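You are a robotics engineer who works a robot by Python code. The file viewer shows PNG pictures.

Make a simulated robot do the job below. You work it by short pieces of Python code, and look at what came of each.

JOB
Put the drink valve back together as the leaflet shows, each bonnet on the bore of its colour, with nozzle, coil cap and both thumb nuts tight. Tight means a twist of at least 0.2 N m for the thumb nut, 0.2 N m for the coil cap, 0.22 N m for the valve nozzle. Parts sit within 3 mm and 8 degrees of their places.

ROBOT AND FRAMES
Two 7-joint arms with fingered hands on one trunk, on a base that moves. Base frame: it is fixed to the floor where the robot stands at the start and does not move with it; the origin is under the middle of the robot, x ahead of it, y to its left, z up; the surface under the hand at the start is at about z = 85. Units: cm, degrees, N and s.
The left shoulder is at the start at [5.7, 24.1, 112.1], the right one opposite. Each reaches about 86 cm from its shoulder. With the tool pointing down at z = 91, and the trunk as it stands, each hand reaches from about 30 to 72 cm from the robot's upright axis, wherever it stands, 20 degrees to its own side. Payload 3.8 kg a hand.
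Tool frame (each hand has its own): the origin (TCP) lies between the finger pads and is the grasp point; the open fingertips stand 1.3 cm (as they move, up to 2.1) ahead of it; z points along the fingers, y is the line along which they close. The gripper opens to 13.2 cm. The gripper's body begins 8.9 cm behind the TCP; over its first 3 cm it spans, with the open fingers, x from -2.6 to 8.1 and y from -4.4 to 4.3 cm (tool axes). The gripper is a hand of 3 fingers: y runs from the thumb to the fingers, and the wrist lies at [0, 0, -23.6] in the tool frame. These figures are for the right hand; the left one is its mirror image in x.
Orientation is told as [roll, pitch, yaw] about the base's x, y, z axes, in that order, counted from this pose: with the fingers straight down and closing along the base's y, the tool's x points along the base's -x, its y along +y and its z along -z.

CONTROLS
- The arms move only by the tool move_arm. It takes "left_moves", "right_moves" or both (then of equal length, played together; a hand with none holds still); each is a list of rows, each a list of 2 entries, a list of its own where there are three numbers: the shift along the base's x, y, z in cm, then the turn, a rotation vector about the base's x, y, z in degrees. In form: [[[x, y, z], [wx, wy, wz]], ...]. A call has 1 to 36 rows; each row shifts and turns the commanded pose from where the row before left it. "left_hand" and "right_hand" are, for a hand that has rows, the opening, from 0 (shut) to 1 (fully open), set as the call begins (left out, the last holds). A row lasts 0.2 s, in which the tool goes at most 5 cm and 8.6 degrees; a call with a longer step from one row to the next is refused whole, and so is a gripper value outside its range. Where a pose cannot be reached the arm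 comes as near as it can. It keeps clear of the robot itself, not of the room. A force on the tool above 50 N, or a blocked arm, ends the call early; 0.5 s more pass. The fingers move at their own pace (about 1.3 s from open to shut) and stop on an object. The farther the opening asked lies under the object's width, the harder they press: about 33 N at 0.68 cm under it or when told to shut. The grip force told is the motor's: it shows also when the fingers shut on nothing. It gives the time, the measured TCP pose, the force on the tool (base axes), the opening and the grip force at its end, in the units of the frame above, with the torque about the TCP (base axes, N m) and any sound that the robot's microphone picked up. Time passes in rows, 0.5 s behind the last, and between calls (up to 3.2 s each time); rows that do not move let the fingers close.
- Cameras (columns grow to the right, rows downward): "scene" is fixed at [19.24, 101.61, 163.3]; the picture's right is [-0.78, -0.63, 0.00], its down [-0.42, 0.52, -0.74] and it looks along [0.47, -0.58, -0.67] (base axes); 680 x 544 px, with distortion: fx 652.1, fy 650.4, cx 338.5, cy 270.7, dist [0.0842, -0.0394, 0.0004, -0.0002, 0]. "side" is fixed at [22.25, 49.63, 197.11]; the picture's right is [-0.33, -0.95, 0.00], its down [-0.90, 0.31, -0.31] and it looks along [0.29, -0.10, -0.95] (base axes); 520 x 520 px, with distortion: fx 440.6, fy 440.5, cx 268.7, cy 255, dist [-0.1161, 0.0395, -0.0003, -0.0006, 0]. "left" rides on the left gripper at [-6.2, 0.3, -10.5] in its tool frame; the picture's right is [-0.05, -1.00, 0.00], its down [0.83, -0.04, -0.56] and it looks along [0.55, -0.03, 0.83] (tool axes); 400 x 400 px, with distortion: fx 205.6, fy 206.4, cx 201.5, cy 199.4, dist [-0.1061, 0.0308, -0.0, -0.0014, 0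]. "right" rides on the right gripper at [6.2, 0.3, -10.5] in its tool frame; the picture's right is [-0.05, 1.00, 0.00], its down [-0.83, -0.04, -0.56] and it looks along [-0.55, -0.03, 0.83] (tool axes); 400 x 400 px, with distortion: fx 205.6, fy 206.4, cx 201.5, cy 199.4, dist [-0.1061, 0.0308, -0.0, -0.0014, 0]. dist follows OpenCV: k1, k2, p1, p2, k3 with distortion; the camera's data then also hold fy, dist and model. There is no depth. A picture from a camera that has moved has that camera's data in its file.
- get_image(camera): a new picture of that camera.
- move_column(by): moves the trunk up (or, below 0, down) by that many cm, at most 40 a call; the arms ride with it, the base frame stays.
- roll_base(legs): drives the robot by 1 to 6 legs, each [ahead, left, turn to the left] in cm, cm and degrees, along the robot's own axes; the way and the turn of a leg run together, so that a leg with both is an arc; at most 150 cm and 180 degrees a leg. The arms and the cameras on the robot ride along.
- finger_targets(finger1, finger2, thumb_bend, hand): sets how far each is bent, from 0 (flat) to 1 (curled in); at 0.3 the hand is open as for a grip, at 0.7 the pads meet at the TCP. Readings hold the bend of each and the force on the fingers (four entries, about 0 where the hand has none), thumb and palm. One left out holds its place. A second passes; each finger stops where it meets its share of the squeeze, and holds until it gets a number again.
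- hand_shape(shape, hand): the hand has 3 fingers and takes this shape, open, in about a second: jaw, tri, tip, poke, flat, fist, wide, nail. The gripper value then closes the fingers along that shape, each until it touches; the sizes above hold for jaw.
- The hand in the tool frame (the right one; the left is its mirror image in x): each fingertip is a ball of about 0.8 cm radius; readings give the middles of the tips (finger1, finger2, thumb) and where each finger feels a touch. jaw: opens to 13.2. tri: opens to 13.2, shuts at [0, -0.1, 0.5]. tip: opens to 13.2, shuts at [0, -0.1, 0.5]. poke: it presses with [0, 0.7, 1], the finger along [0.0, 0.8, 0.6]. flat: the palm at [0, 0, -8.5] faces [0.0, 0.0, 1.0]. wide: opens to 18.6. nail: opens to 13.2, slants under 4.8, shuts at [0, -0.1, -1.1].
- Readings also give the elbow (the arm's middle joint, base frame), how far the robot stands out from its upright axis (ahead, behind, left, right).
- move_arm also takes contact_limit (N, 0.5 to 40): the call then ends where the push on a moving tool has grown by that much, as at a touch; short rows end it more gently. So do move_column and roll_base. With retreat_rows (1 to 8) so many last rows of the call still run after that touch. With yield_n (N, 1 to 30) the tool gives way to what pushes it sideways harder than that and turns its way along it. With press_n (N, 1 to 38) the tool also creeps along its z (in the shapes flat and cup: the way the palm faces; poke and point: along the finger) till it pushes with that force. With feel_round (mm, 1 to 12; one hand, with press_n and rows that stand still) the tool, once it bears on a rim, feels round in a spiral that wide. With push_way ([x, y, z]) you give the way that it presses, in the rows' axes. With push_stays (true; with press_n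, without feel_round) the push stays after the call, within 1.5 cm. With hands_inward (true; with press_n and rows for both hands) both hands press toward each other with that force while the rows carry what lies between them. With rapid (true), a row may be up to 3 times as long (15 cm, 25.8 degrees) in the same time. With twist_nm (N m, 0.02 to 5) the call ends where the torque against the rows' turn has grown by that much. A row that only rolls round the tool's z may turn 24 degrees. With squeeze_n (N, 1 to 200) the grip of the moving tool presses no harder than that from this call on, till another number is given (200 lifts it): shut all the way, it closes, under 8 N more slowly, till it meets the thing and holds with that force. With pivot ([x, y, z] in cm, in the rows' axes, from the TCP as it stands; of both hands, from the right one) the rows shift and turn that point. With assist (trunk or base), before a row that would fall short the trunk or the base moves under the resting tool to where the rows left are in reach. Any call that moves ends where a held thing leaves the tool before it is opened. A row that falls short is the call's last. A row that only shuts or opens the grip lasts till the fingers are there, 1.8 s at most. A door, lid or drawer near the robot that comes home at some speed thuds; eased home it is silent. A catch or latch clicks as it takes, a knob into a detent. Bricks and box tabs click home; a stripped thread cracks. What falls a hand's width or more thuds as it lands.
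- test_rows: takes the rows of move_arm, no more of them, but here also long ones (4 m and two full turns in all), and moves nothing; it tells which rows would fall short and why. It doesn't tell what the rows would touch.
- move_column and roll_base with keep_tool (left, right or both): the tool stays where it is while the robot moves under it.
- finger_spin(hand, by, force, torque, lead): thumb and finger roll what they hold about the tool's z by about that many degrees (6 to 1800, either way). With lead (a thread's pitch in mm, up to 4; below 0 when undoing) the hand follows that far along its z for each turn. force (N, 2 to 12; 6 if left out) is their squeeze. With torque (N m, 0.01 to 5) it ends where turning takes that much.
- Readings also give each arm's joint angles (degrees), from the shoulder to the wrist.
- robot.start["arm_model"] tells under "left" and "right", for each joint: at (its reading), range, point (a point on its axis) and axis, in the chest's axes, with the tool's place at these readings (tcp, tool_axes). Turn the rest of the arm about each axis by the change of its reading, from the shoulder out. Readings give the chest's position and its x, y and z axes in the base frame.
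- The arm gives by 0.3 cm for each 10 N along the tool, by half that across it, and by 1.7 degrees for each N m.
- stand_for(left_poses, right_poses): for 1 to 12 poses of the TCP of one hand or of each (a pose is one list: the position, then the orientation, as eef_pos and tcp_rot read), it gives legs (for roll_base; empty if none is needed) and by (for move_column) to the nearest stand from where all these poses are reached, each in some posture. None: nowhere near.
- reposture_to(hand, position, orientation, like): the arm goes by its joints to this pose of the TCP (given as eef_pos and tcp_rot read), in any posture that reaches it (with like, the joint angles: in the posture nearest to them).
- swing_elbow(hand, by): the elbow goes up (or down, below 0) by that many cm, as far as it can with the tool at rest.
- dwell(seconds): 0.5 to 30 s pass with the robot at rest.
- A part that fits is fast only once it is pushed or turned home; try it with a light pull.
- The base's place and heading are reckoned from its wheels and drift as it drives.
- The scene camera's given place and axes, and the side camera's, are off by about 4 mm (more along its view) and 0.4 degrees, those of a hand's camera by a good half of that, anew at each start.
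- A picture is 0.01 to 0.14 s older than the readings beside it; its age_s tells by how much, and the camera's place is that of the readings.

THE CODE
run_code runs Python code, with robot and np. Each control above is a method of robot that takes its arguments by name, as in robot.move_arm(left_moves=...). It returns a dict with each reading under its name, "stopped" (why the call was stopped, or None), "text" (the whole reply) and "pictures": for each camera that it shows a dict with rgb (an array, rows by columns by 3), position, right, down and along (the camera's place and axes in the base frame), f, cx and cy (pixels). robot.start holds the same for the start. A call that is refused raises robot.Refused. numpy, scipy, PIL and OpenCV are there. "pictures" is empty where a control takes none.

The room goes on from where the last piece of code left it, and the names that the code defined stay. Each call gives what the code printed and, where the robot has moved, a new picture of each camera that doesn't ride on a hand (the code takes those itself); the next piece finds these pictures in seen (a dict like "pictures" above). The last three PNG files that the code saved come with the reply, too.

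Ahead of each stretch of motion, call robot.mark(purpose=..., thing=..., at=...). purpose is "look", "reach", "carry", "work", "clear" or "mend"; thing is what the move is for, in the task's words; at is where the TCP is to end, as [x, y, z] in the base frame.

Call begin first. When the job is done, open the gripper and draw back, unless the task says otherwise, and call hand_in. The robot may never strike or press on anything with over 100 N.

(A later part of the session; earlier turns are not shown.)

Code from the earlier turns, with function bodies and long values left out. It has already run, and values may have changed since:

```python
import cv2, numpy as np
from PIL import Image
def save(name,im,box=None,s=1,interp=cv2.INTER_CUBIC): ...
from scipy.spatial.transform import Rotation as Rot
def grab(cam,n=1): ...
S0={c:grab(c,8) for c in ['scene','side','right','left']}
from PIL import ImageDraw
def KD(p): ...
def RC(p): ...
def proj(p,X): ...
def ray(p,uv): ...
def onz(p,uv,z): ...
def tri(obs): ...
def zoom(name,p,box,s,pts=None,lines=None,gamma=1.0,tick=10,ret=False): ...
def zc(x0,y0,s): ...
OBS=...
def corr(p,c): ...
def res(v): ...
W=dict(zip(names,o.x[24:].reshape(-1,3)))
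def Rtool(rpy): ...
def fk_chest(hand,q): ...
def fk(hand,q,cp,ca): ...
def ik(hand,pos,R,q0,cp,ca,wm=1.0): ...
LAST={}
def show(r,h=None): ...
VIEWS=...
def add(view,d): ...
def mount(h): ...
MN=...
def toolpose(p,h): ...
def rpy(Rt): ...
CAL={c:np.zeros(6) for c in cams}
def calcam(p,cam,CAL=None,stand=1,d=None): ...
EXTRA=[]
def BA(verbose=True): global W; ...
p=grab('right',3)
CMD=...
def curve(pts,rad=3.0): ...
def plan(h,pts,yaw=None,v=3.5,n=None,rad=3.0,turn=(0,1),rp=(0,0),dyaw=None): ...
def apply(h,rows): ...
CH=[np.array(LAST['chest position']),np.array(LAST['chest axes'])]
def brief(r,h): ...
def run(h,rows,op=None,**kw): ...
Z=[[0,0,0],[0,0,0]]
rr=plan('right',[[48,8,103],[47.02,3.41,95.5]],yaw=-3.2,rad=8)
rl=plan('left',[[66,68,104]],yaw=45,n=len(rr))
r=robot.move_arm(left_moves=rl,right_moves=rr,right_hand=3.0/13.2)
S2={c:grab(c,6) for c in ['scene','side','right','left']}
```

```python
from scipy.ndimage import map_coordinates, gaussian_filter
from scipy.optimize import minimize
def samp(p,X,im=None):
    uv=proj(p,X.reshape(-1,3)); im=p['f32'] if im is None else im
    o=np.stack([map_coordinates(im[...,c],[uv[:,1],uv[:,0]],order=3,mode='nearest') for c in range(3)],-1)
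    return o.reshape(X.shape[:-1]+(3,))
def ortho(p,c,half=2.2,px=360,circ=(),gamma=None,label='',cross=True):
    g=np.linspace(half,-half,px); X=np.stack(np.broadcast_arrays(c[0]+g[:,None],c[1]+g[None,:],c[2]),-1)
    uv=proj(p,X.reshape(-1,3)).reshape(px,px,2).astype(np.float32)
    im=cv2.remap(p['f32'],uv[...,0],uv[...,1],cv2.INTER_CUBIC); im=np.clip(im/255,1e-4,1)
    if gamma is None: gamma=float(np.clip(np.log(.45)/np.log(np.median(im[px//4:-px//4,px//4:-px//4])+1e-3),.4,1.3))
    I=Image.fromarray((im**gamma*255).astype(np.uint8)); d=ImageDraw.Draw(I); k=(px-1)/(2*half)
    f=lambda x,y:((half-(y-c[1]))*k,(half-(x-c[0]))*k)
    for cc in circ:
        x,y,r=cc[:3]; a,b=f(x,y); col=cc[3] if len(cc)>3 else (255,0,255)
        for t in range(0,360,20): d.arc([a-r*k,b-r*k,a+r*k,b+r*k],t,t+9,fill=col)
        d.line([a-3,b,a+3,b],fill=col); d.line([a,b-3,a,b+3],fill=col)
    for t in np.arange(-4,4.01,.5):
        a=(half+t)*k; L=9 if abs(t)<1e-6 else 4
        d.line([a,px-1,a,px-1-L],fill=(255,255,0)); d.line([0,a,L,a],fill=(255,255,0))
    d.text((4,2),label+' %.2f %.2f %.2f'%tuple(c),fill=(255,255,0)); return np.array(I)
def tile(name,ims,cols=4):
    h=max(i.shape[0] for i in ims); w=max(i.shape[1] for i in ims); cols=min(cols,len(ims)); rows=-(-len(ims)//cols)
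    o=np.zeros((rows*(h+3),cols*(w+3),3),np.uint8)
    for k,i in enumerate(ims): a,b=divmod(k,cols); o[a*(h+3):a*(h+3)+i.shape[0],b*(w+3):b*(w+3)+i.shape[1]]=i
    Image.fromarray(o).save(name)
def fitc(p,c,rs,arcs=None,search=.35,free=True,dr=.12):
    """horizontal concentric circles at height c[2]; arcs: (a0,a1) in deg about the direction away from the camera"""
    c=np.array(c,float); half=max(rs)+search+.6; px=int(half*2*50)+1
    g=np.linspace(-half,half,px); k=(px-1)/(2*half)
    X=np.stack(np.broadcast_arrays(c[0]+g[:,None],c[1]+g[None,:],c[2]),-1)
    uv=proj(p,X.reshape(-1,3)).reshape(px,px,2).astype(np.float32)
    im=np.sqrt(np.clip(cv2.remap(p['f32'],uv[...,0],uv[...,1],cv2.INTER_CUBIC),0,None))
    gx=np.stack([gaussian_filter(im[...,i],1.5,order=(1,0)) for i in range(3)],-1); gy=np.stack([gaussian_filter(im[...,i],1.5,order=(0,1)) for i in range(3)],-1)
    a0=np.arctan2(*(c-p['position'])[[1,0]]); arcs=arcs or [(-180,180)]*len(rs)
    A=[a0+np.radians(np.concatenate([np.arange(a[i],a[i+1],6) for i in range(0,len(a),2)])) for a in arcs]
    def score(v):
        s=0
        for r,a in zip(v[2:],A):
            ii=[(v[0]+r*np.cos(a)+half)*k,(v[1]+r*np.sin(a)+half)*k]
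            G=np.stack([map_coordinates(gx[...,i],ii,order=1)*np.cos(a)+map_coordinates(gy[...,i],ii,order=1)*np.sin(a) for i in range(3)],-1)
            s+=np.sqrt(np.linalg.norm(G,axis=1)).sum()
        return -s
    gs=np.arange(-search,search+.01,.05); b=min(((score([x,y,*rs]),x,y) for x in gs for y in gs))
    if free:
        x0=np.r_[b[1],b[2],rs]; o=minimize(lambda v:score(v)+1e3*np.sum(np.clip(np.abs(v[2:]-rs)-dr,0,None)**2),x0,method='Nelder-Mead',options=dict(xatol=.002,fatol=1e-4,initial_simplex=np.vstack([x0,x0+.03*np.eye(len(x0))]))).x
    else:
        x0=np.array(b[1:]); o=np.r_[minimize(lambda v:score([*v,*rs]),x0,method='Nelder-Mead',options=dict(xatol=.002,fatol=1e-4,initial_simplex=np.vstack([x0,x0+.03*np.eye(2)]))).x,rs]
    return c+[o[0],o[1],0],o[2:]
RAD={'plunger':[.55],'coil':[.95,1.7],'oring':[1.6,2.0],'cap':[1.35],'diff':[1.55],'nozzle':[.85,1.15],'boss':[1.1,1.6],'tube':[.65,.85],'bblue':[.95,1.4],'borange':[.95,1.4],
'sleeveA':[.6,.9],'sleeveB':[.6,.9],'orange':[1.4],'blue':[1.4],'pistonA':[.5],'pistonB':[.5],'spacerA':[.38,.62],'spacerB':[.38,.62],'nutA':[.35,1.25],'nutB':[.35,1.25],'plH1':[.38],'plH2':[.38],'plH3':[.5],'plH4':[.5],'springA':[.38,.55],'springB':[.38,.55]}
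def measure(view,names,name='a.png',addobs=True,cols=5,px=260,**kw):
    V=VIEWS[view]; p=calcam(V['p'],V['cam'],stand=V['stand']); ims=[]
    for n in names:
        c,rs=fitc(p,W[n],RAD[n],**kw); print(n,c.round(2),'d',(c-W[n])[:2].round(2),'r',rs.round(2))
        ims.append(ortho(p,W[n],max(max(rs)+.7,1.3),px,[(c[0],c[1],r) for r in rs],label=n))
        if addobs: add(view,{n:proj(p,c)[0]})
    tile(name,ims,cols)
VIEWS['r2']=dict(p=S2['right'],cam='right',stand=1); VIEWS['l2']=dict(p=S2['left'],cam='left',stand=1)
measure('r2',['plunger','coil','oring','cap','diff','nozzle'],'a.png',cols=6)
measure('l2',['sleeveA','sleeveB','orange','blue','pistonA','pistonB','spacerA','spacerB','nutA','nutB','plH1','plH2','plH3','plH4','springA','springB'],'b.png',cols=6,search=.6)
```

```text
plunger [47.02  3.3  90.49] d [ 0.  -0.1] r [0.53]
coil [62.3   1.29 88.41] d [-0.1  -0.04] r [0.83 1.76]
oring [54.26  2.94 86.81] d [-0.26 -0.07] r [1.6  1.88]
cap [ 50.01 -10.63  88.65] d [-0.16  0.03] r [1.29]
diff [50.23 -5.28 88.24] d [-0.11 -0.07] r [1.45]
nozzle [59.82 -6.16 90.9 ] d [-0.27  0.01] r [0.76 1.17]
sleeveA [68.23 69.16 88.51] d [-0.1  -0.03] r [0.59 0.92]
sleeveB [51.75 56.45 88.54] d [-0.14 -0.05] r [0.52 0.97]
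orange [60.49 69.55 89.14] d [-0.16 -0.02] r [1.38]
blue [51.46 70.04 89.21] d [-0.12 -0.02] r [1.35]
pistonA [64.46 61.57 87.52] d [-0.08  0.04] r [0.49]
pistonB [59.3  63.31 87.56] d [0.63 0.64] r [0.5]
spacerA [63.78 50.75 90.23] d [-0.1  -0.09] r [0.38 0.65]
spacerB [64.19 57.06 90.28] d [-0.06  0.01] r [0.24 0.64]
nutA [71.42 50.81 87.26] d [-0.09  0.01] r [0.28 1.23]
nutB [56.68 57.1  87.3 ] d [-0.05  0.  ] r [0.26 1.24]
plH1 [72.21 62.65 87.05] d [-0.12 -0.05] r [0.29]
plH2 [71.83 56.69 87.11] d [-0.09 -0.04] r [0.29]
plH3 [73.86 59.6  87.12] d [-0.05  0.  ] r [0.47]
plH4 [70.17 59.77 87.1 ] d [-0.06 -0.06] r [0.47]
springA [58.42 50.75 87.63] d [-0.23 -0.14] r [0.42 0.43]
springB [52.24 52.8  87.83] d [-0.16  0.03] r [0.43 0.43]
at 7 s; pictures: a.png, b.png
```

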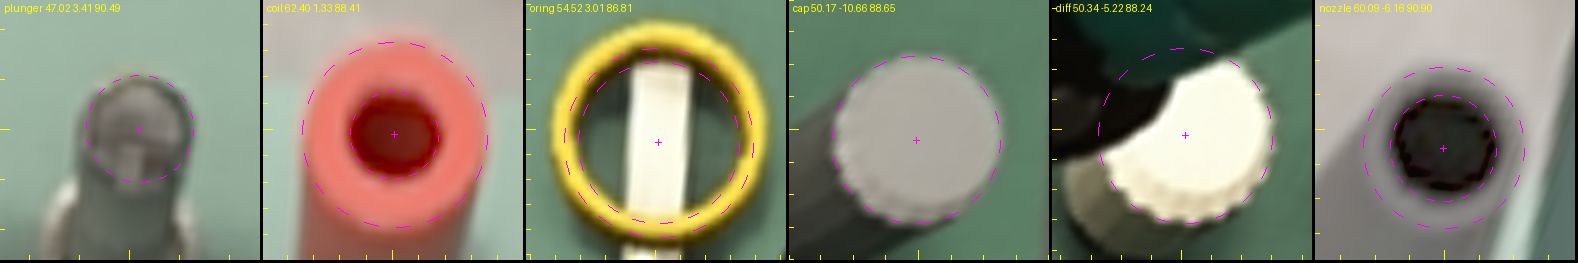

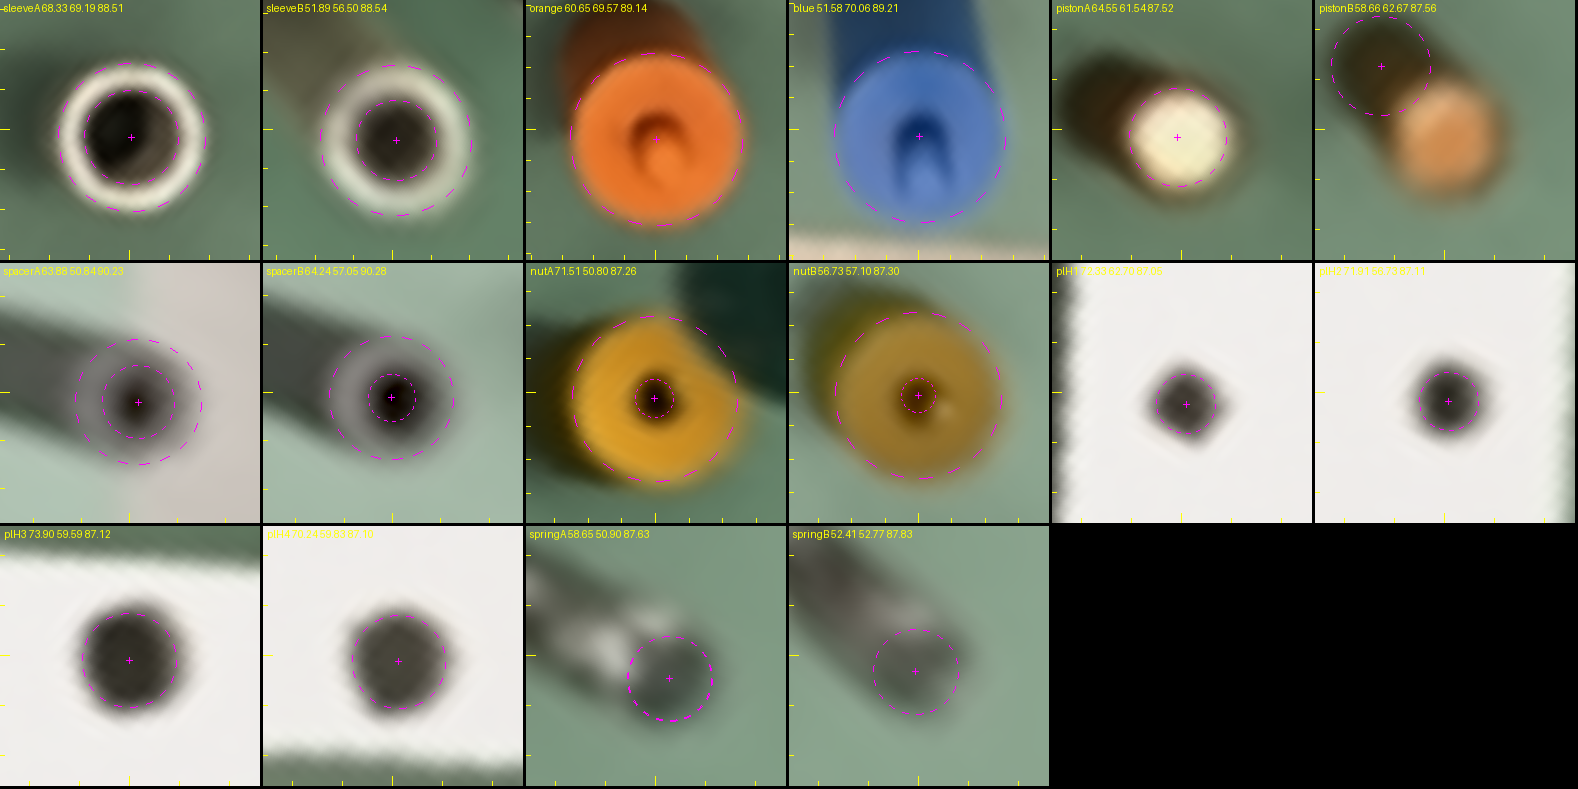

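```python
for n,v in [('pistonB','l2'),('diff','r2'),('springA','l2'),('springB','l2')]: del OBS[n][v]
RAD.update({'oring':[1.72,2.12],'coil':[.83,1.76],'cap':[1.3],'plH1':[.3],'plH2':[.3],'nutA':[.28,1.24],'nutB':[.28,1.24],'spacerA':[.3,.64],'spacerB':[.3,.64],'nozzle':[.78,1.15]})
measure('r2',['oring'],'c.png'); measure('l2',['pistonB'],'c.png',search=.2)
p=calcam(S2['right'],'right'); add('r2',{'plunger':proj(p,W['plunger']+[-.04,-.06,0])[0]})
for n in('bodyFR','bodyFL','slot'): OBS[n].pop('right',None)
def sphere_outline(p,X,r):
    d=X-p['position']; L=np.linalg.norm(d); d=d/L; a=np.cross(d,[1,.3,.2]); a/=np.linalg.norm(a); b=np.cross(d,a)
    t=np.linspace(0,2*np.pi,61); cc=X-d*r*r/L; rr=r*np.sqrt(1-r*r/L/L)
    return cc+rr*(np.cos(t)[:,None]*a+np.sin(t)[:,None]*b)
def tips_lines(p,tips,r=.8): return [proj(p,sphere_outline(p,p['tcp']+p['Rt']@np.array(t),r)) for t in tips]
BA(verbose=False)
p=calcam(S2['right'],'right')
zoom('a.png',p,(50,135,370,255),5,lines=tips_lines(p,LAST['right_fingertips']),gamma=.6)
p=calcam(S2['left'],'left')
tile('b.png',[zoom('',p,b,6,lines=tips_lines(p,LAST['left_fingertips']),gamma=.6,ret=True) for b in[(30,135,130,235),(290,160,390,260)]])
```

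```text
oring [54.48  2.93 86.81] d [-0.04 -0.08] r [1.7  2.13]
pistonB [58.63 62.7  87.56] d [-0.03  0.03] r [0.49]
scene [ 0.018  0.082  0.388  0.041  0.443 -0.27 ] sd [0.19 0.14 0.27 0.1  0.12 0.09]
side [ 0.021  0.139  0.131  0.24  -0.158 -0.101] sd [0.26 0.27 0.23 0.12 0.14 0.1 ]
right [-0.021 -0.108 -0.054 -0.104 -0.116  0.062] sd [0.14 0.15 0.17 0.08 0.1  0.11]
left [ 0.313  0.031  0.337  0.01   0.07  -0.231] sd [0.1  0.1  0.19 0.12 0.14 0.11]
base0 [ 0.16  -0.251 -0.022] cost 41.54477232937951 369
at 7 s; pictures: c.png, a.png, b.png
```

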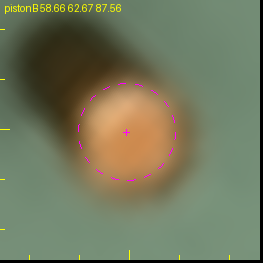

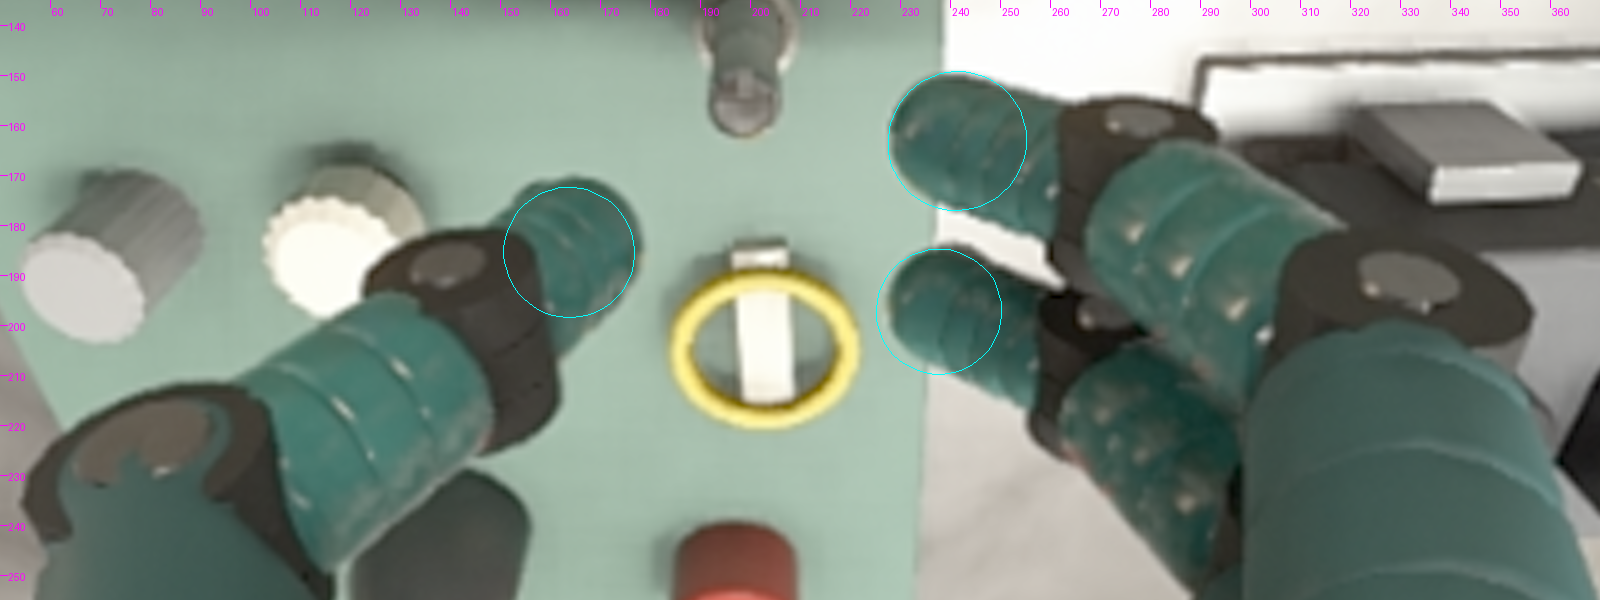

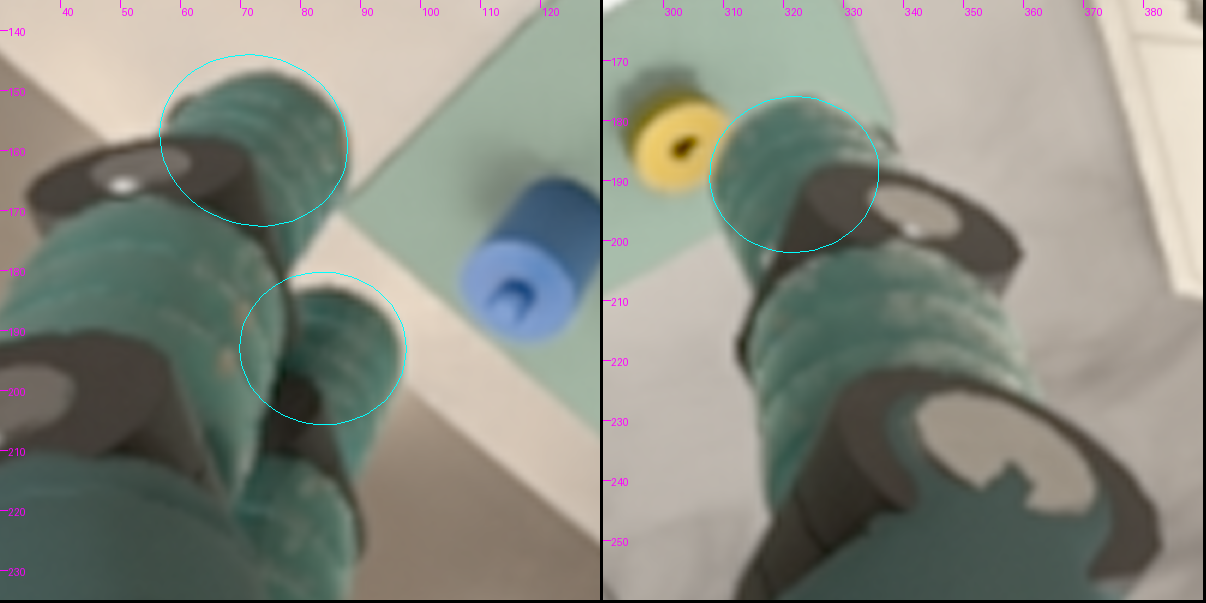

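```python
TIPOBS=[('right',S2['right'],[[1.17,2.25,.5],[-1.17,2.22,.48],[0,-2.44,.45]],[(241,163),(239.3,195.7),(164,184.2)]),
        ('left',S2['left'],[[-1.17,7.4,.48],[1.17,7.38,.5],[0,-7.47,.41]],[(73,160),(83.5,194.5),(321.7,189.5)])]
def tipres(Wd,C):
    o=[]
    for h,p,T,uv in TIPOBS:
        q=calcam(p,h,C); o.append(((proj(q,q['tcp']+np.array(T)@q['Rt'].T)-np.array(uv))/.8).ravel())
    return np.concatenate(o)
EXTRA.append(tipres)
BA(); print(tipres(W,CAL)*.8)
p=calcam(S2['right'],'right')
def intool(p,uv,x):
    C,d=ray(p,uv); C=p['Rt'].T@(C-p['tcp']); d=d[0]@p['Rt']; return C+d*(x-C[0])/d[0]
print('f1 DIP',intool(p,(277.5,158.5),1.17+1.0),'PIP',intool(p,(331.8,191),1.17+1.1))
print('th DIP',intool(p,(139.5,187.5),1.1),'PIP',intool(p,(78.5,223.5),1.25))
```

```text
scene [ 0.012  0.104  0.385  0.025  0.453 -0.232] sd [0.18 0.13 0.21 0.09 0.12 0.06]
side [ 0.041  0.139  0.155  0.227 -0.155 -0.06 ] sd [0.25 0.25 0.15 0.12 0.13 0.06]
right [-0.084 -0.133 -0.064 -0.108 -0.088  0.027] sd [0.06 0.04 0.08 0.08 0.09 0.08]
left [ 0.257  0.049  0.381  0.049  0.125 -0.26 ] sd [0.05 0.05 0.05 0.1  0.11 0.08]
base0 [ 0.172 -0.265 -0.023] cost 43.322146196419425 381
coil     [62.34  1.12 88.48] sd [0.09 0.06 0.1 ] {}
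oring    [54.47  2.78 86.89] sd [0.08 0.05 0.11] {}
nozzle   [60.05 -6.45 90.89] sd [0.1  0.07 0.11] {}
diff     [50.27 -5.46 88.3 ] sd [0.09 0.1  0.13] {}
cap      [ 50.09 -10.94  88.65] sd [0.09 0.11 0.14] {}
plunger  [46.96  3.2  90.58] sd [0.06 0.04 0.1 ] {}
lever    [ 60.98 -12.62  98.24] sd [0.11 0.12 0.15] {}
boss     [54.8  16.07 91.74] sd [0.07 0.06 0.11] {}
slot     [54.85 19.72 92.67] sd [0.08 0.07 0.12] {}
tube     [55.19 22.9  94.7 ] sd [0.07 0.05 0.09] {}
bblue    [57.5 31.  92. ] sd [0.07 0.07 0.12] {}
borange  [53.81 31.24 92.07] sd [0.06 0.06 0.1 ] {}
studR    [55.55 28.08 97.06] sd [0.08 0.06 0.13] {}
studL    [55.88 34.14 97.08] sd [0.08 0.1  0.14] {}
bodyFL   [59.51 35.26 90.9 ] sd [0.07 0.07 0.12] {'side': [-0.6, -0.0], 'r1': [-0.2, -0.6]}
bodyNL   [52.25 35.6  90.67] sd [0.08 0.06 0.11] {}
bodyNR   [50.94 13.92 90.65] sd [0.07 0.07 0.12] {}
bodyFR   [58.39 13.34 90.61] sd [0.79 0.72 2.11] {}
mR_FL    [67.09  5.93 85.52] sd [0.09 0.1  0.08] {'right': [-0.6, -0.2]}
mR_NL    [43.31  7.35 85.51] sd [0.07 0.07 0.08] {}
screwR   [54.41 11.08 85.47] sd [0.1  0.07 0.19] {}
mL_FR    [76.56 45.55 85.52] sd [0.09 0.08 0.08] {}
mL_FL    [78.09 72.46 85.52] sd [0.09 0.06 0.08] {}
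mL_NL    [47.24 74.31 85.53] sd [0.05 0.06 0.08] {'l1': [0.6, -0.1]}
mL_NR    [45.67 47.41 85.51] sd [0.05 0.05 0.08] {}
nutA     [71.5  50.64 87.32] sd [0.06 0.07 0.11] {}
nutB     [56.71 56.95 87.34] sd [0.05 0.05 0.09] {}
spacerA  [63.85 50.69 90.34] sd [0.06 0.07 0.09] {}
spacerB  [64.24 56.9  90.32] sd [0.05 0.06 0.09] {}
springA  [58.62 50.75 87.71] sd [0.07 0.07 0.14] {}
springB  [52.37 52.63 87.91] sd [0.05 0.06 0.13] {}
pistonA  [64.53 61.42 87.57] sd [0.05 0.06 0.11] {}
pistonB  [58.66 62.54 87.56] sd [0.05 0.04 0.1 ] {}
sleeveA  [68.31 69.06 88.59] sd [0.05 0.05 0.1 ] {}
sleeveB  [51.85 56.38 88.65] sd [0.05 0.05 0.09] {}
orange   [60.6  69.46 89.28] sd [0.05 0.04 0.08] {}
blue     [51.55 69.94 89.3 ] sd [0.04 0.04 0.08] {}
plH1     [72.29 62.55 87.15] sd [0.06 0.06 0.12] {}
plH2     [71.9  56.57 87.18] sd [0.06 0.07 0.11] {}
plH3     [73.94 59.43 87.12] sd [0.06 0.07 0.13] {}
plH4     [70.24 59.66 87.15] sd [0.06 0.06 0.11] {}
plC1     [75.13 63.63 87.15] sd [0.13 0.08 0.18] {}
plC2     [74.73 55.13 87.08] sd [0.12 0.09 0.17] {}
plC3     [69.04 55.48 87.07] sd [0.1  0.08 0.16] {}
plC4     [69.49 63.93 87.18] sd [0.13 0.09 0.19] {}
screwL   [56.09 38.46 85.41] sd [0.07 0.07 0.1 ] {'r1': [-0.0, 0.5]}
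[ 0.22  -0.402 -0.376  0.871  0.047  0.062 -0.062 -0.5    0.098 -0.404 -0.112  0.728]
f1 DIP [ 2.17   3.642 -1.423] PIP [ 2.27   4.582 -4.642]
th DIP [ 1.1   -3.188 -1.735] PIP [ 1.25  -4.919 -4.591]
at 7 s; pictures: none, as the robot has not moved
```

```python
def look(h,n=5,sync=True):
    p=calcam(grab(h,n),h)
    if sync:
        pf,_,_=fk(h,LAST[h+'_joint angles'],*CH)
        p['est']=(p['tcp']+np.array(LAST[h+'_eef_pos'])+pf-FKOFF[h])/3
        p['shift']=p['est']-p['tcp']; p['position']=p['position']+p['shift']; p['tcp']=p['est']; CMD[h][0]=p['est'].copy()
    return p
CH[0]=np.array([14.63,23.95,112.86])
FKOFF={'right':np.array([.1,.02,-.02]),'left':np.array([.1,0,-.02])}
def ydir(h): return CMD[h][1][:,1]
def xdir(h): return CMD[h][1][:,0]
p=look('right'); c=onz(p,OBS['plunger']['r2'],90.58); print(p['tcp'],c)
tgt=np.r_[c[:2],90.45]-0.3*ydir('right')
robot.mark(purpose='reach',thing='plunger',at=tgt.tolist())
r=run('right',plan('right',[tgt+[0,0,2],tgt],v=1.5))
p=look('right'); 
r=run('right',[Z],op=0,squeeze_n=6)
p2=look('right')
tile('a.png',[zoom('',q,(150,130,260,240),6,gamma=.7,ret=True) for q in(p,p2)])
sc=calcam(grab('scene',4),'scene'); zoom('b.png',sc,(510,170,600,260),7,gamma=.7)
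```

```text
[46.952  3.51  95.41 ] [46.974  3.179 90.58 ]
right t 8.5 pos [47.02, 2.78, 90.37] [0.1, -0.2, -3.3] cmd [46.96  2.88 90.45] [ 0.   0.  -3.2] fk [47.04  2.8  90.44]
  F [-0.3, -0.1, 1.2] T [-0.03, -0.04, 0.01] w 2.88 g 0.1 ff [0.1, 0.0, 0.0, 0.1, 0.1, 0.0] tips [[1.18, 2.28, 0.51], [-1.15, 2.16, 0.46], [-0.03, -2.44, 0.46]]
  q [102.4, 82.2, -80.1, 137.7, 94.1, -78.6, -8.8] chest [14.61, 23.95, 112.89] stopped None
  > right joints allow a turn about the tool's z of: [180.0, -160.0]
right t 10.0 pos [47.04, 2.76, 90.39] [0.1, -0.2, -3.3] cmd [46.96  2.75 90.42] [ 0.   0.  -3.2] fk [47.09  2.76 90.5 ]
  F [1.0, 0.0, 0.5] T [0.01, -0.02, 0.0] w 0.1 g 5.9 ff [2.9, 3.0, 0.1, 0.0, 3.6, 0.0] tips [[1.13, 0.75, 0.44], [-1.17, 0.69, 0.51], [0.0, -0.99, 0.34]]
  q [102.5, 82.3, -80.1, 137.7, 94.1, -78.6, -8.8] chest [14.62, 23.94, 112.89] stopped None
  > left_mean force: [0.2, 0.04, -0.02]
  > right_mean force: [0.05, -0.06, 0.26]
  > right_touch: [[0.64, 0.43, 0.44], [-0.57, 0.53, 0.49], [-0.01, -0.32, 0.4]]
  > right joints allow a turn about the tool's z of: [180.0, -160.0]
at 10 s; pictures: scene, side, a.png, b.png
```

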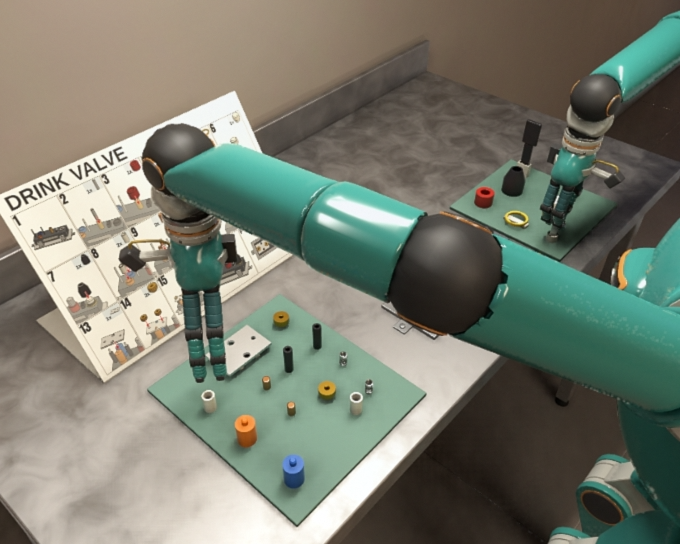

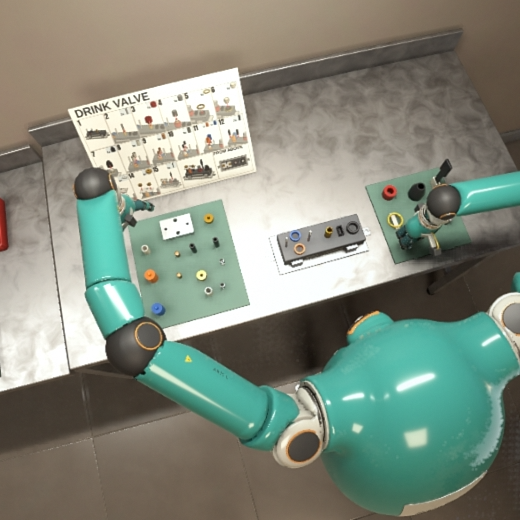

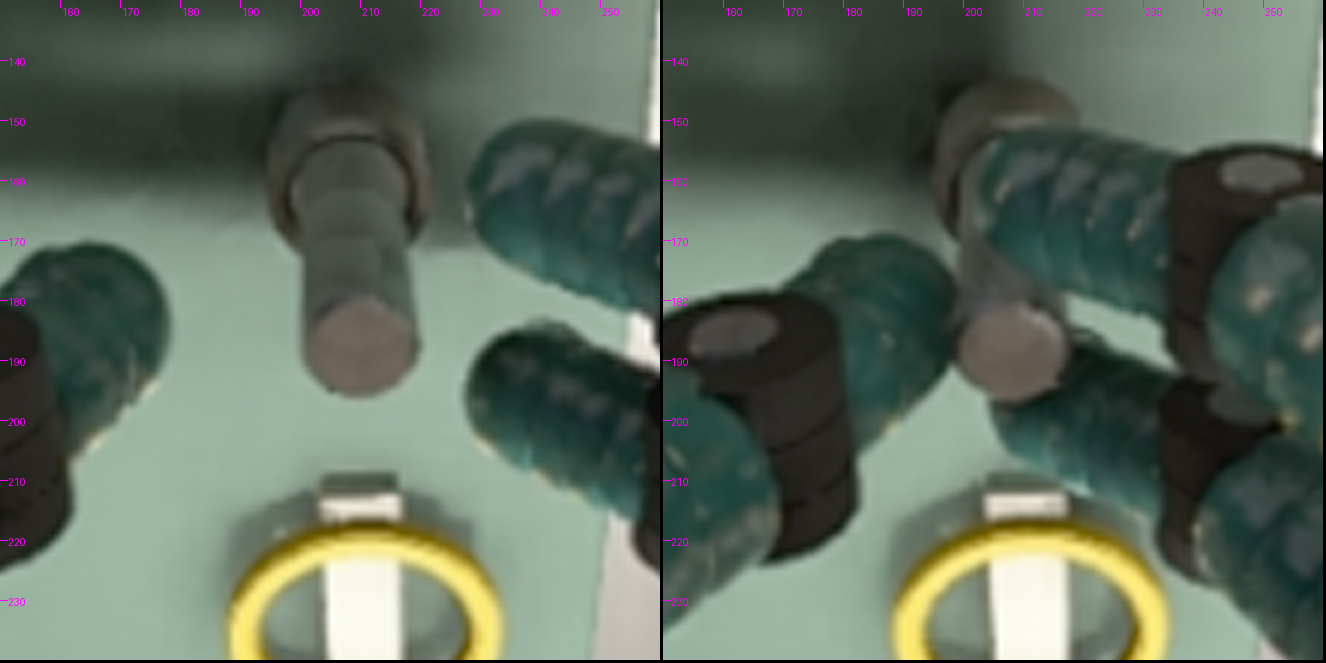

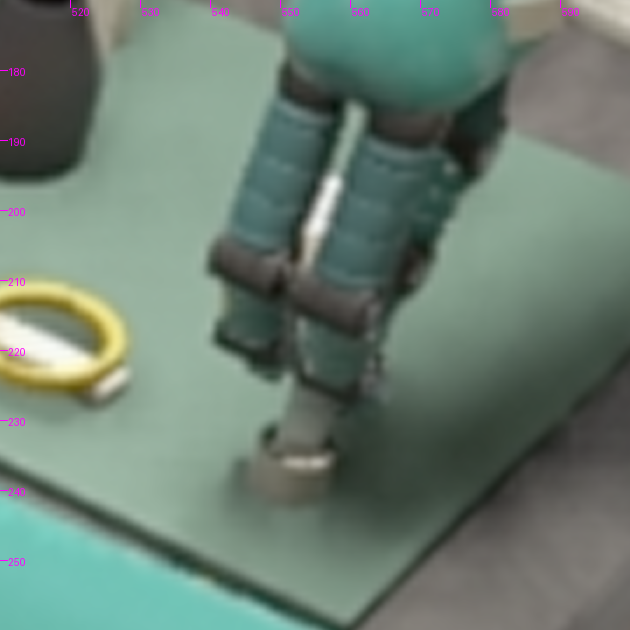

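```python
def segdist(a,b,c,d):
    t=np.linspace(0,1,60)[:,None]; A=a+(b-a)*t; B=c+(d-c)*np.linspace(0,1,200)[:,None]
    return np.linalg.norm(A[:,None]-B[None],axis=2).min()
SC=calcam(S0['scene'],'scene'); SD=calcam(S0['side'],'side')
def occl(h,q,tg=([55,16,93],[55.2,23,95],[55.7,31,93])):
    _,_,pts=fk(h,q,*CH); return [round(min(segdist(pts[1],pts[3],SC['position'],np.array(t)),segdist(pts[3],pts[5],SC['position'],np.array(t))),1) for t in tg],pts[3].round(0)
print(occl('left',LAST['left_joint angles']))
for pos in [(68.3,69.06,97),(68.3,69.06,92),(60,69,97),(55.5,31,99)]:
  for q0 in ([100,70,-85,62,-85,85,10],[70,70,-50,62,-100,100,10],[-36,140,42,61,-47,84,0]):
    q,e,er,m=ik('left',np.array(pos),Rtool([0,0,87]),np.array(q0,float),*CH,wm=1.0)
    print(pos,q.round(0),round(e,2),m.min().round(0),occl('left',q))
r=robot.test_rows(left_moves=plan('left',[[68.3,69,95],[68.3,69,88],[68,68,97],[55,34,101],[57.5,31,94]],yaw=87,turn=(0,.15))); print(r['text'])
```

```text
([np.float64(4.8), np.float64(3.4), np.float64(0.3)], array([ 36.,  67., 129.]))
(68.3, 69.06, 97) [114.  82. -97.  71. -71.  85.   8.] 0.0 30.0 ([np.float64(11.1), np.float64(10.1), np.float64(7.2)], array([ 39.,  72., 122.]))
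(68.3, 69.06, 97) [106.  82. -84.  71. -76.  89.   9.] 0.0 26.0 ([np.float64(12.4), np.float64(11.4), np.float64(8.6)], array([ 39.,  73., 121.]))
(68.3, 69.06, 97) [-53. 144.  56.  56. -54.  79.  -1.] 0.01 3.0 ([np.float64(8.2), np.float64(6.9), np.float64(3.5)], array([ 39.,  68., 124.]))
(68.3, 69.06, 92) [106.  81. -93.  72. -74.  80.   9.] 0.0 35.0 ([np.float64(12.6), np.float64(11.7), np.float64(8.8)], array([ 39.,  72., 120.]))
(68.3, 69.06, 92) [ 97.  81. -79.  72. -79.  85.  10.] 0.0 30.0 ([np.float64(14.0), np.float64(13.2), np.float64(10.4)], array([ 39.,  73., 118.]))
(68.3, 69.06, 92) [-57. 146.  53.  58. -51.  72.  -1.] 0.01 1.0 ([np.float64(9.0), np.float64(7.7), np.float64(4.3)], array([ 39.,  68., 123.]))
(60, 69, 97) [111.  97. -92.  94. -74.  85.  17.] 0.0 30.0 ([np.float64(14.8), np.float64(13.6), np.float64(10.2)], array([ 31.,  76., 123.]))
(60, 69, 97) [111.  97. -92.  94. -74.  85.  17.] 0.0 30.0 ([np.float64(14.8), np.float64(13.6), np.float64(10.2)], array([ 31.,  76., 123.]))
(60, 69, 97) [-33. 129.  41.  85. -59.  74.   9.] 0.0 18.0 ([np.float64(10.0), np.float64(8.8), np.float64(5.8)], array([ 31.,  73., 127.]))
(55.5, 31, 99) [128.  56. -91. 110. -69.  80.  75.] 0.0 34.0 ([np.float64(1.8), np.float64(0.2), np.float64(4.0)], array([ 47.,  59., 127.]))
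(55.5, 31, 99) [128.  56. -91. 110. -69.  80.  75.] 0.0 34.0 ([np.float64(1.8), np.float64(0.2), np.float64(4.0)], array([ 47.,  59., 127.]))
(55.5, 31, 99) [-53. 147.  90. 114. -70.  75.  68.] 5.32 0.0 ([np.float64(5.1), np.float64(3.4), np.float64(1.3)], array([ 39.,  66., 126.]))
left hand would fall short: row 27, 28, 29, 30, 31, 32, 33, 34, 35 (row 27: joint 2 at its end (1 is at the shoulder); short by 1.5 cm and 0.0 degrees; another posture of the arm reaches the last pose; with assist the robot looks for a place from which the rows are in reach)
left fingertips at the last pose, as now bent (base frame): [[50.2, 32.6, 93.6], [50.0, 30.2, 93.6], [65.0, 30.6, 93.7]]
at 10 s; pictures: scene, side
```

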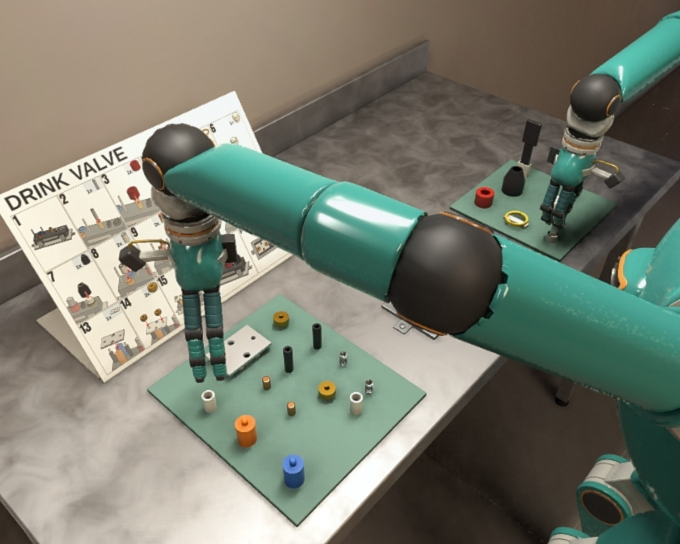

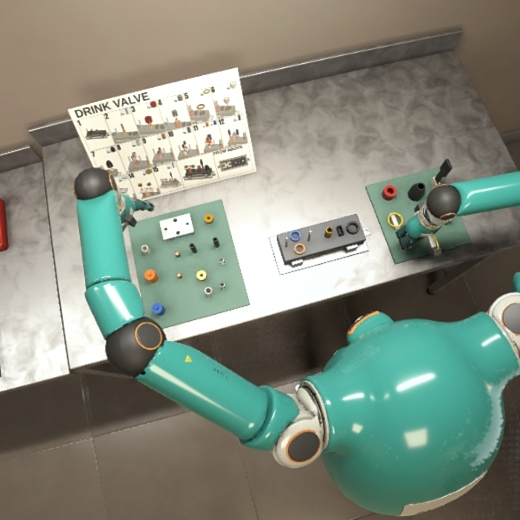

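```python
for a,b in [((235,91),(237.5,68)),((303.5,247),(256,171)),((104,382),(113,208))]:
    print(tri([(SC,a),(SD,b)]))
qa=np.array(LAST['left_joint angles'])
for pos,q0 in [((64,69,101),[106,88,-84,80,-76,92,12]),((66,69,100),[106,88,-84,80,-76,92,12])]:
    qb,e,er,m=ik('left',np.array(pos),Rtool([0,0,87]),np.array(q0,float),*CH); print(qb.round(0),e,occl('left',qb))
    for t in np.linspace(0,1,9):
        pp,Rr,pts=fk('left',qa+(qb-qa)*t,*CH); print('  ',pp.round(1),rpy(Rr).round(0),'wrist',pts[5].round(0),'elbow',pts[3].round(0))
```

```text
(array([ 96.518,  32.58 , 111.216]), [array([0.16, 0.11]), array([-0.08, -0.1 ])])
(array([81.56 , 33.613, 85.433]), [array([-0.33, -0.19]), array([0.14, 0.2 ])])
(array([84.408, 75.376, 84.935]), [array([0.16, 0.08]), array([-0.06, -0.07])])
[121.  90. -98.  82. -71.  89.  12.] 0.0002470046067441228 ([np.float64(11.8), np.float64(10.9), np.float64(8.0)], array([ 35.,  74., 124.]))
   [ 66.1  68.  104. ] [ 0.  0. 45.] wrist [ 66.  68. 128.] elbow [ 36.  67. 129.]
   [ 62.4  76.6 110.1] [-2. -7. 60.] wrist [ 60.  75. 134.] elbow [ 31.  70. 132.]
   [ 57.7  83.2 111.9] [-6. -7. 74.] wrist [ 55.  81. 135.] elbow [ 26.  73. 131.]
   [ 54.2  86.8 109.6] [-8. -3. 85.] wrist [ 51.  86. 133.] elbow [ 23.  75. 129.]
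   [ 53.2  86.9 105.2] [-8.  3. 91.] wrist [ 50.  88. 129.] elbow [ 22.  77. 126.]
   [ 54.9  84.  100.8] [-6.  8. 93.] wrist [ 52.  87. 124.] elbow [ 24.  78. 122.]
   [58.  79.  98.3] [-3. 10. 93.] wrist [ 57.  83. 122.] elbow [ 27.  78. 121.]
   [61.3 73.5 98.3] [-0.  7. 90.] wrist [ 61.  76. 122.] elbow [ 31.  77. 121.]
   [ 64.  69. 101.] [-0.  0. 87.] wrist [ 64.  69. 125.] elbow [ 35.  74. 124.]
[119.  86. -99.  77. -71.  88.  10.] 0.00021113404511105988 ([np.float64(11.1), np.float64(10.2), np.float64(7.4)], array([ 36.,  73., 124.]))
   [ 66.1  68.  104. ] [ 0.  0. 45.] wrist [ 66.  68. 128.] elbow [ 36.  67. 129.]
   [ 62.4  77.1 110. ] [-2. -7. 60.] wrist [ 60.  75. 133.] elbow [ 31.  70. 131.]
   [ 57.6  84.  111.5] [-7. -7. 75.] wrist [ 54.  82. 135.] elbow [ 26.  73. 131.]
   [ 54.2  87.8 108.8] [-9. -2. 86.] wrist [ 50.  87. 132.] elbow [ 23.  76. 128.]
   [ 53.5  87.9 103.9] [-9.  5. 92.] wrist [ 50.  90. 127.] elbow [ 23.  78. 125.]
   [55.5 84.7 99.3] [-6. 10. 94.] wrist [ 53.  88. 122.] elbow [ 25.  78. 121.]
   [59.1 79.4 96.7] [-3. 11. 93.] wrist [ 58.  84. 120.] elbow [ 29.  78. 120.]
   [62.9 73.6 96.9] [-0.  8. 90.] wrist [ 63.  77. 120.] elbow [ 33.  76. 121.]
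   [ 66.  69. 100.] [-0.  0. 87.] wrist [ 66.  69. 124.] elbow [ 36.  73. 124.]
at 10 s; pictures: none, as the robot has not moved
```

```python
tgt=np.r_[W['tube'][:2],100.7]-0.28*ydir('right')
robot.mark(purpose='carry',thing='plunger',at=tgt.tolist())
p0=CMD['right'][0]
r=run('right',plan('right',[p0+[0,0,6],[52,14,102],tgt+[0,0,1],tgt],v=3,rad=3))
p=look('right')
zoom('a.png',p,(120,90,330,240),6,gamma=.7)
```

```text
right t 12.9 pos [55.27, 22.65, 100.86] [0.0, 0.0, -3.3] cmd [ 55.18  22.62 100.7 ] [ 0.   0.  -3.2] fk [ 55.33  22.73 100.65]
  F [-0.3, -0.5, -0.5] T [-0.02, -0.01, 0.03] w 0.0 g 5.9 ff [4.4, 4.5, 0.0, 0.1, 4.9, 0.0] tips [[1.13, 0.75, 0.44], [-1.17, 0.69, 0.51], [0.0, -0.78, 0.43]]
  q [120.1, 44.4, -75.2, 102.0, 105.9, -90.9, -2.7] chest [14.56, 23.9, 112.87] stopped None
  > right_touch: [[0.66, 0.51, 0.5], [-0.59, 0.57, 0.5], [-0.03, -0.3, 0.44]]
  > right joints allow a turn about the tool's z of: [210.0, -170.0]
at 13 s; pictures: scene, side, a.png
```

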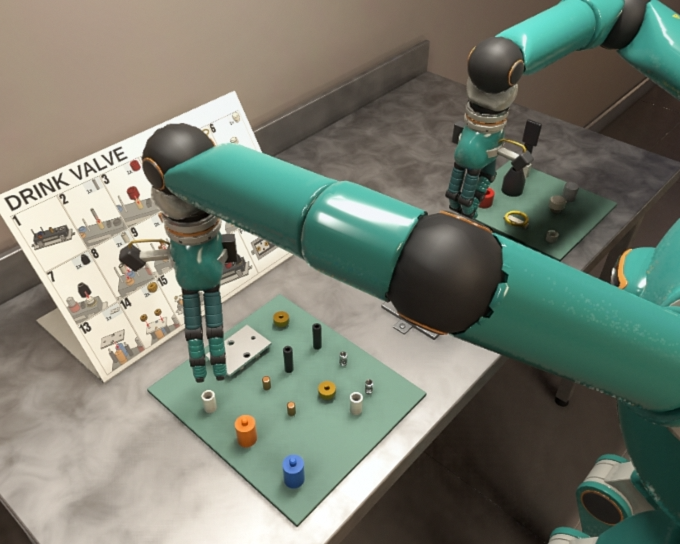

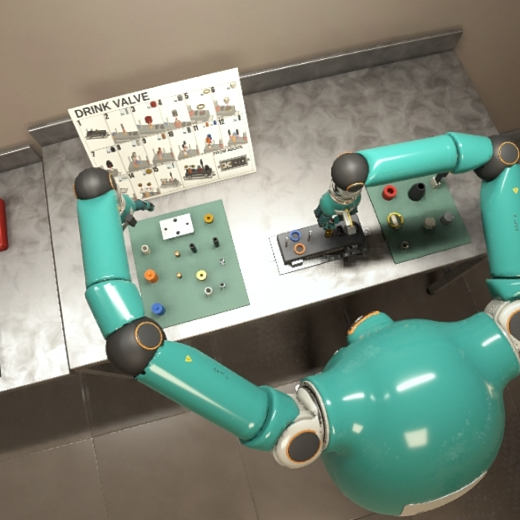

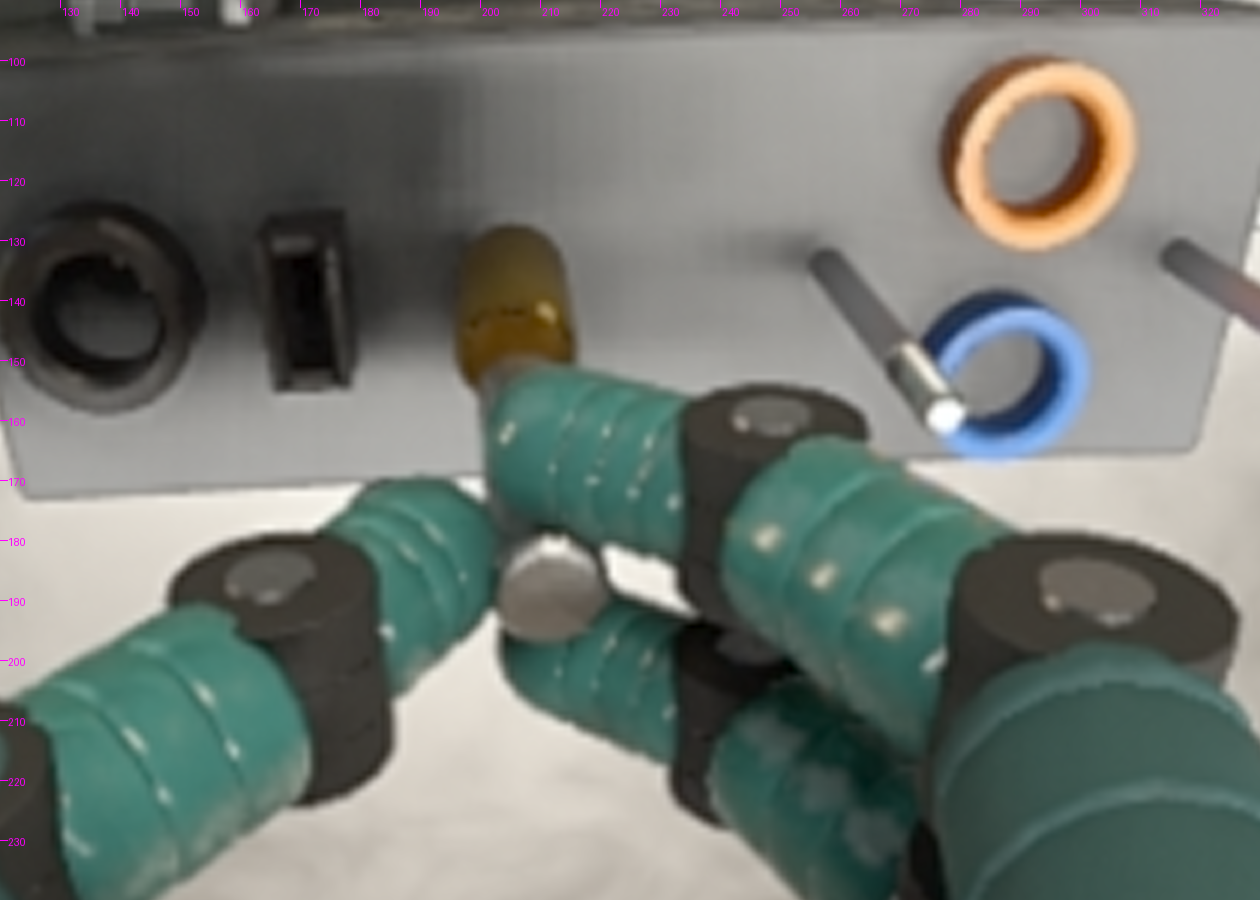

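```python
robot.mark(purpose='reach',thing='sleeve',at=[64,69,101])
r=robot.reposture_to(hand='left',position=[64,69,101],orientation=[0,0,86.8],like=[112,90,-86,82,-75,92,13])
CMD['left']=[np.array([64.,69,101]),Rtool([0,0,86.8])]; brief(r,'left'); brief(r,'right')
p=look('right'); pl=look('left'); sc=calcam(grab('scene',6),'scene')
zoom('a.png',sc,(410,170,520,300),8,gamma=.7)
save('b.png',pl['rgb'],None,2)
```

```text
left t 18.5 pos [64.04, 69.17, 101.03] [-0.2, 0.0, 86.9] cmd [ 64.  69. 101.] [ 0.   0.  86.8] fk [ 64.07  69.06 101.54]
  F [-0.2, -0.2, 0.3] T [0.0, 0.03, -0.01] w 13.18 g 0.0 ff [0.0, 0.1, 0.1, 0.0, 0.0, 0.0] tips [[-1.17, 7.41, 0.47], [1.17, 7.35, 0.51], [-0.01, -7.47, 0.41]]
  q [114.5, 90.2, -88.9, 81.6, -73.7, 91.6, 12.6] chest [14.57, 23.9, 112.63] stopped None
  > right_touch: [[0.52, 0.5, 0.45], [-0.61, 0.53, 0.53], [-0.03, -0.18, 0.38]]
right t 18.5 pos [55.26, 22.62, 100.88] [0.0, -0.1, -3.3] cmd [ 55.22  22.7  100.75] [ 0.   0.  -3.2] fk [ 55.3   22.71 101.36]
  F [0.1, 1.1, -0.3] T [0.01, -0.01, -0.02] w 0.0 g 6.4 ff [4.6, 4.6, 0.0, 0.1, 4.8, 0.1] tips [[1.13, 0.75, 0.44], [-1.17, 0.69, 0.51], [0.0, -0.78, 0.43]]
  q [121.5, 44.9, -75.8, 102.2, 106.7, -90.5, -2.7] chest [14.57, 23.9, 112.63] stopped None
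  > right_touch: [[0.52, 0.5, 0.45], [-0.61, 0.53, 0.53], [-0.03, -0.18, 0.38]]
at 18 s; pictures: scene, side, a.png, b.png
```

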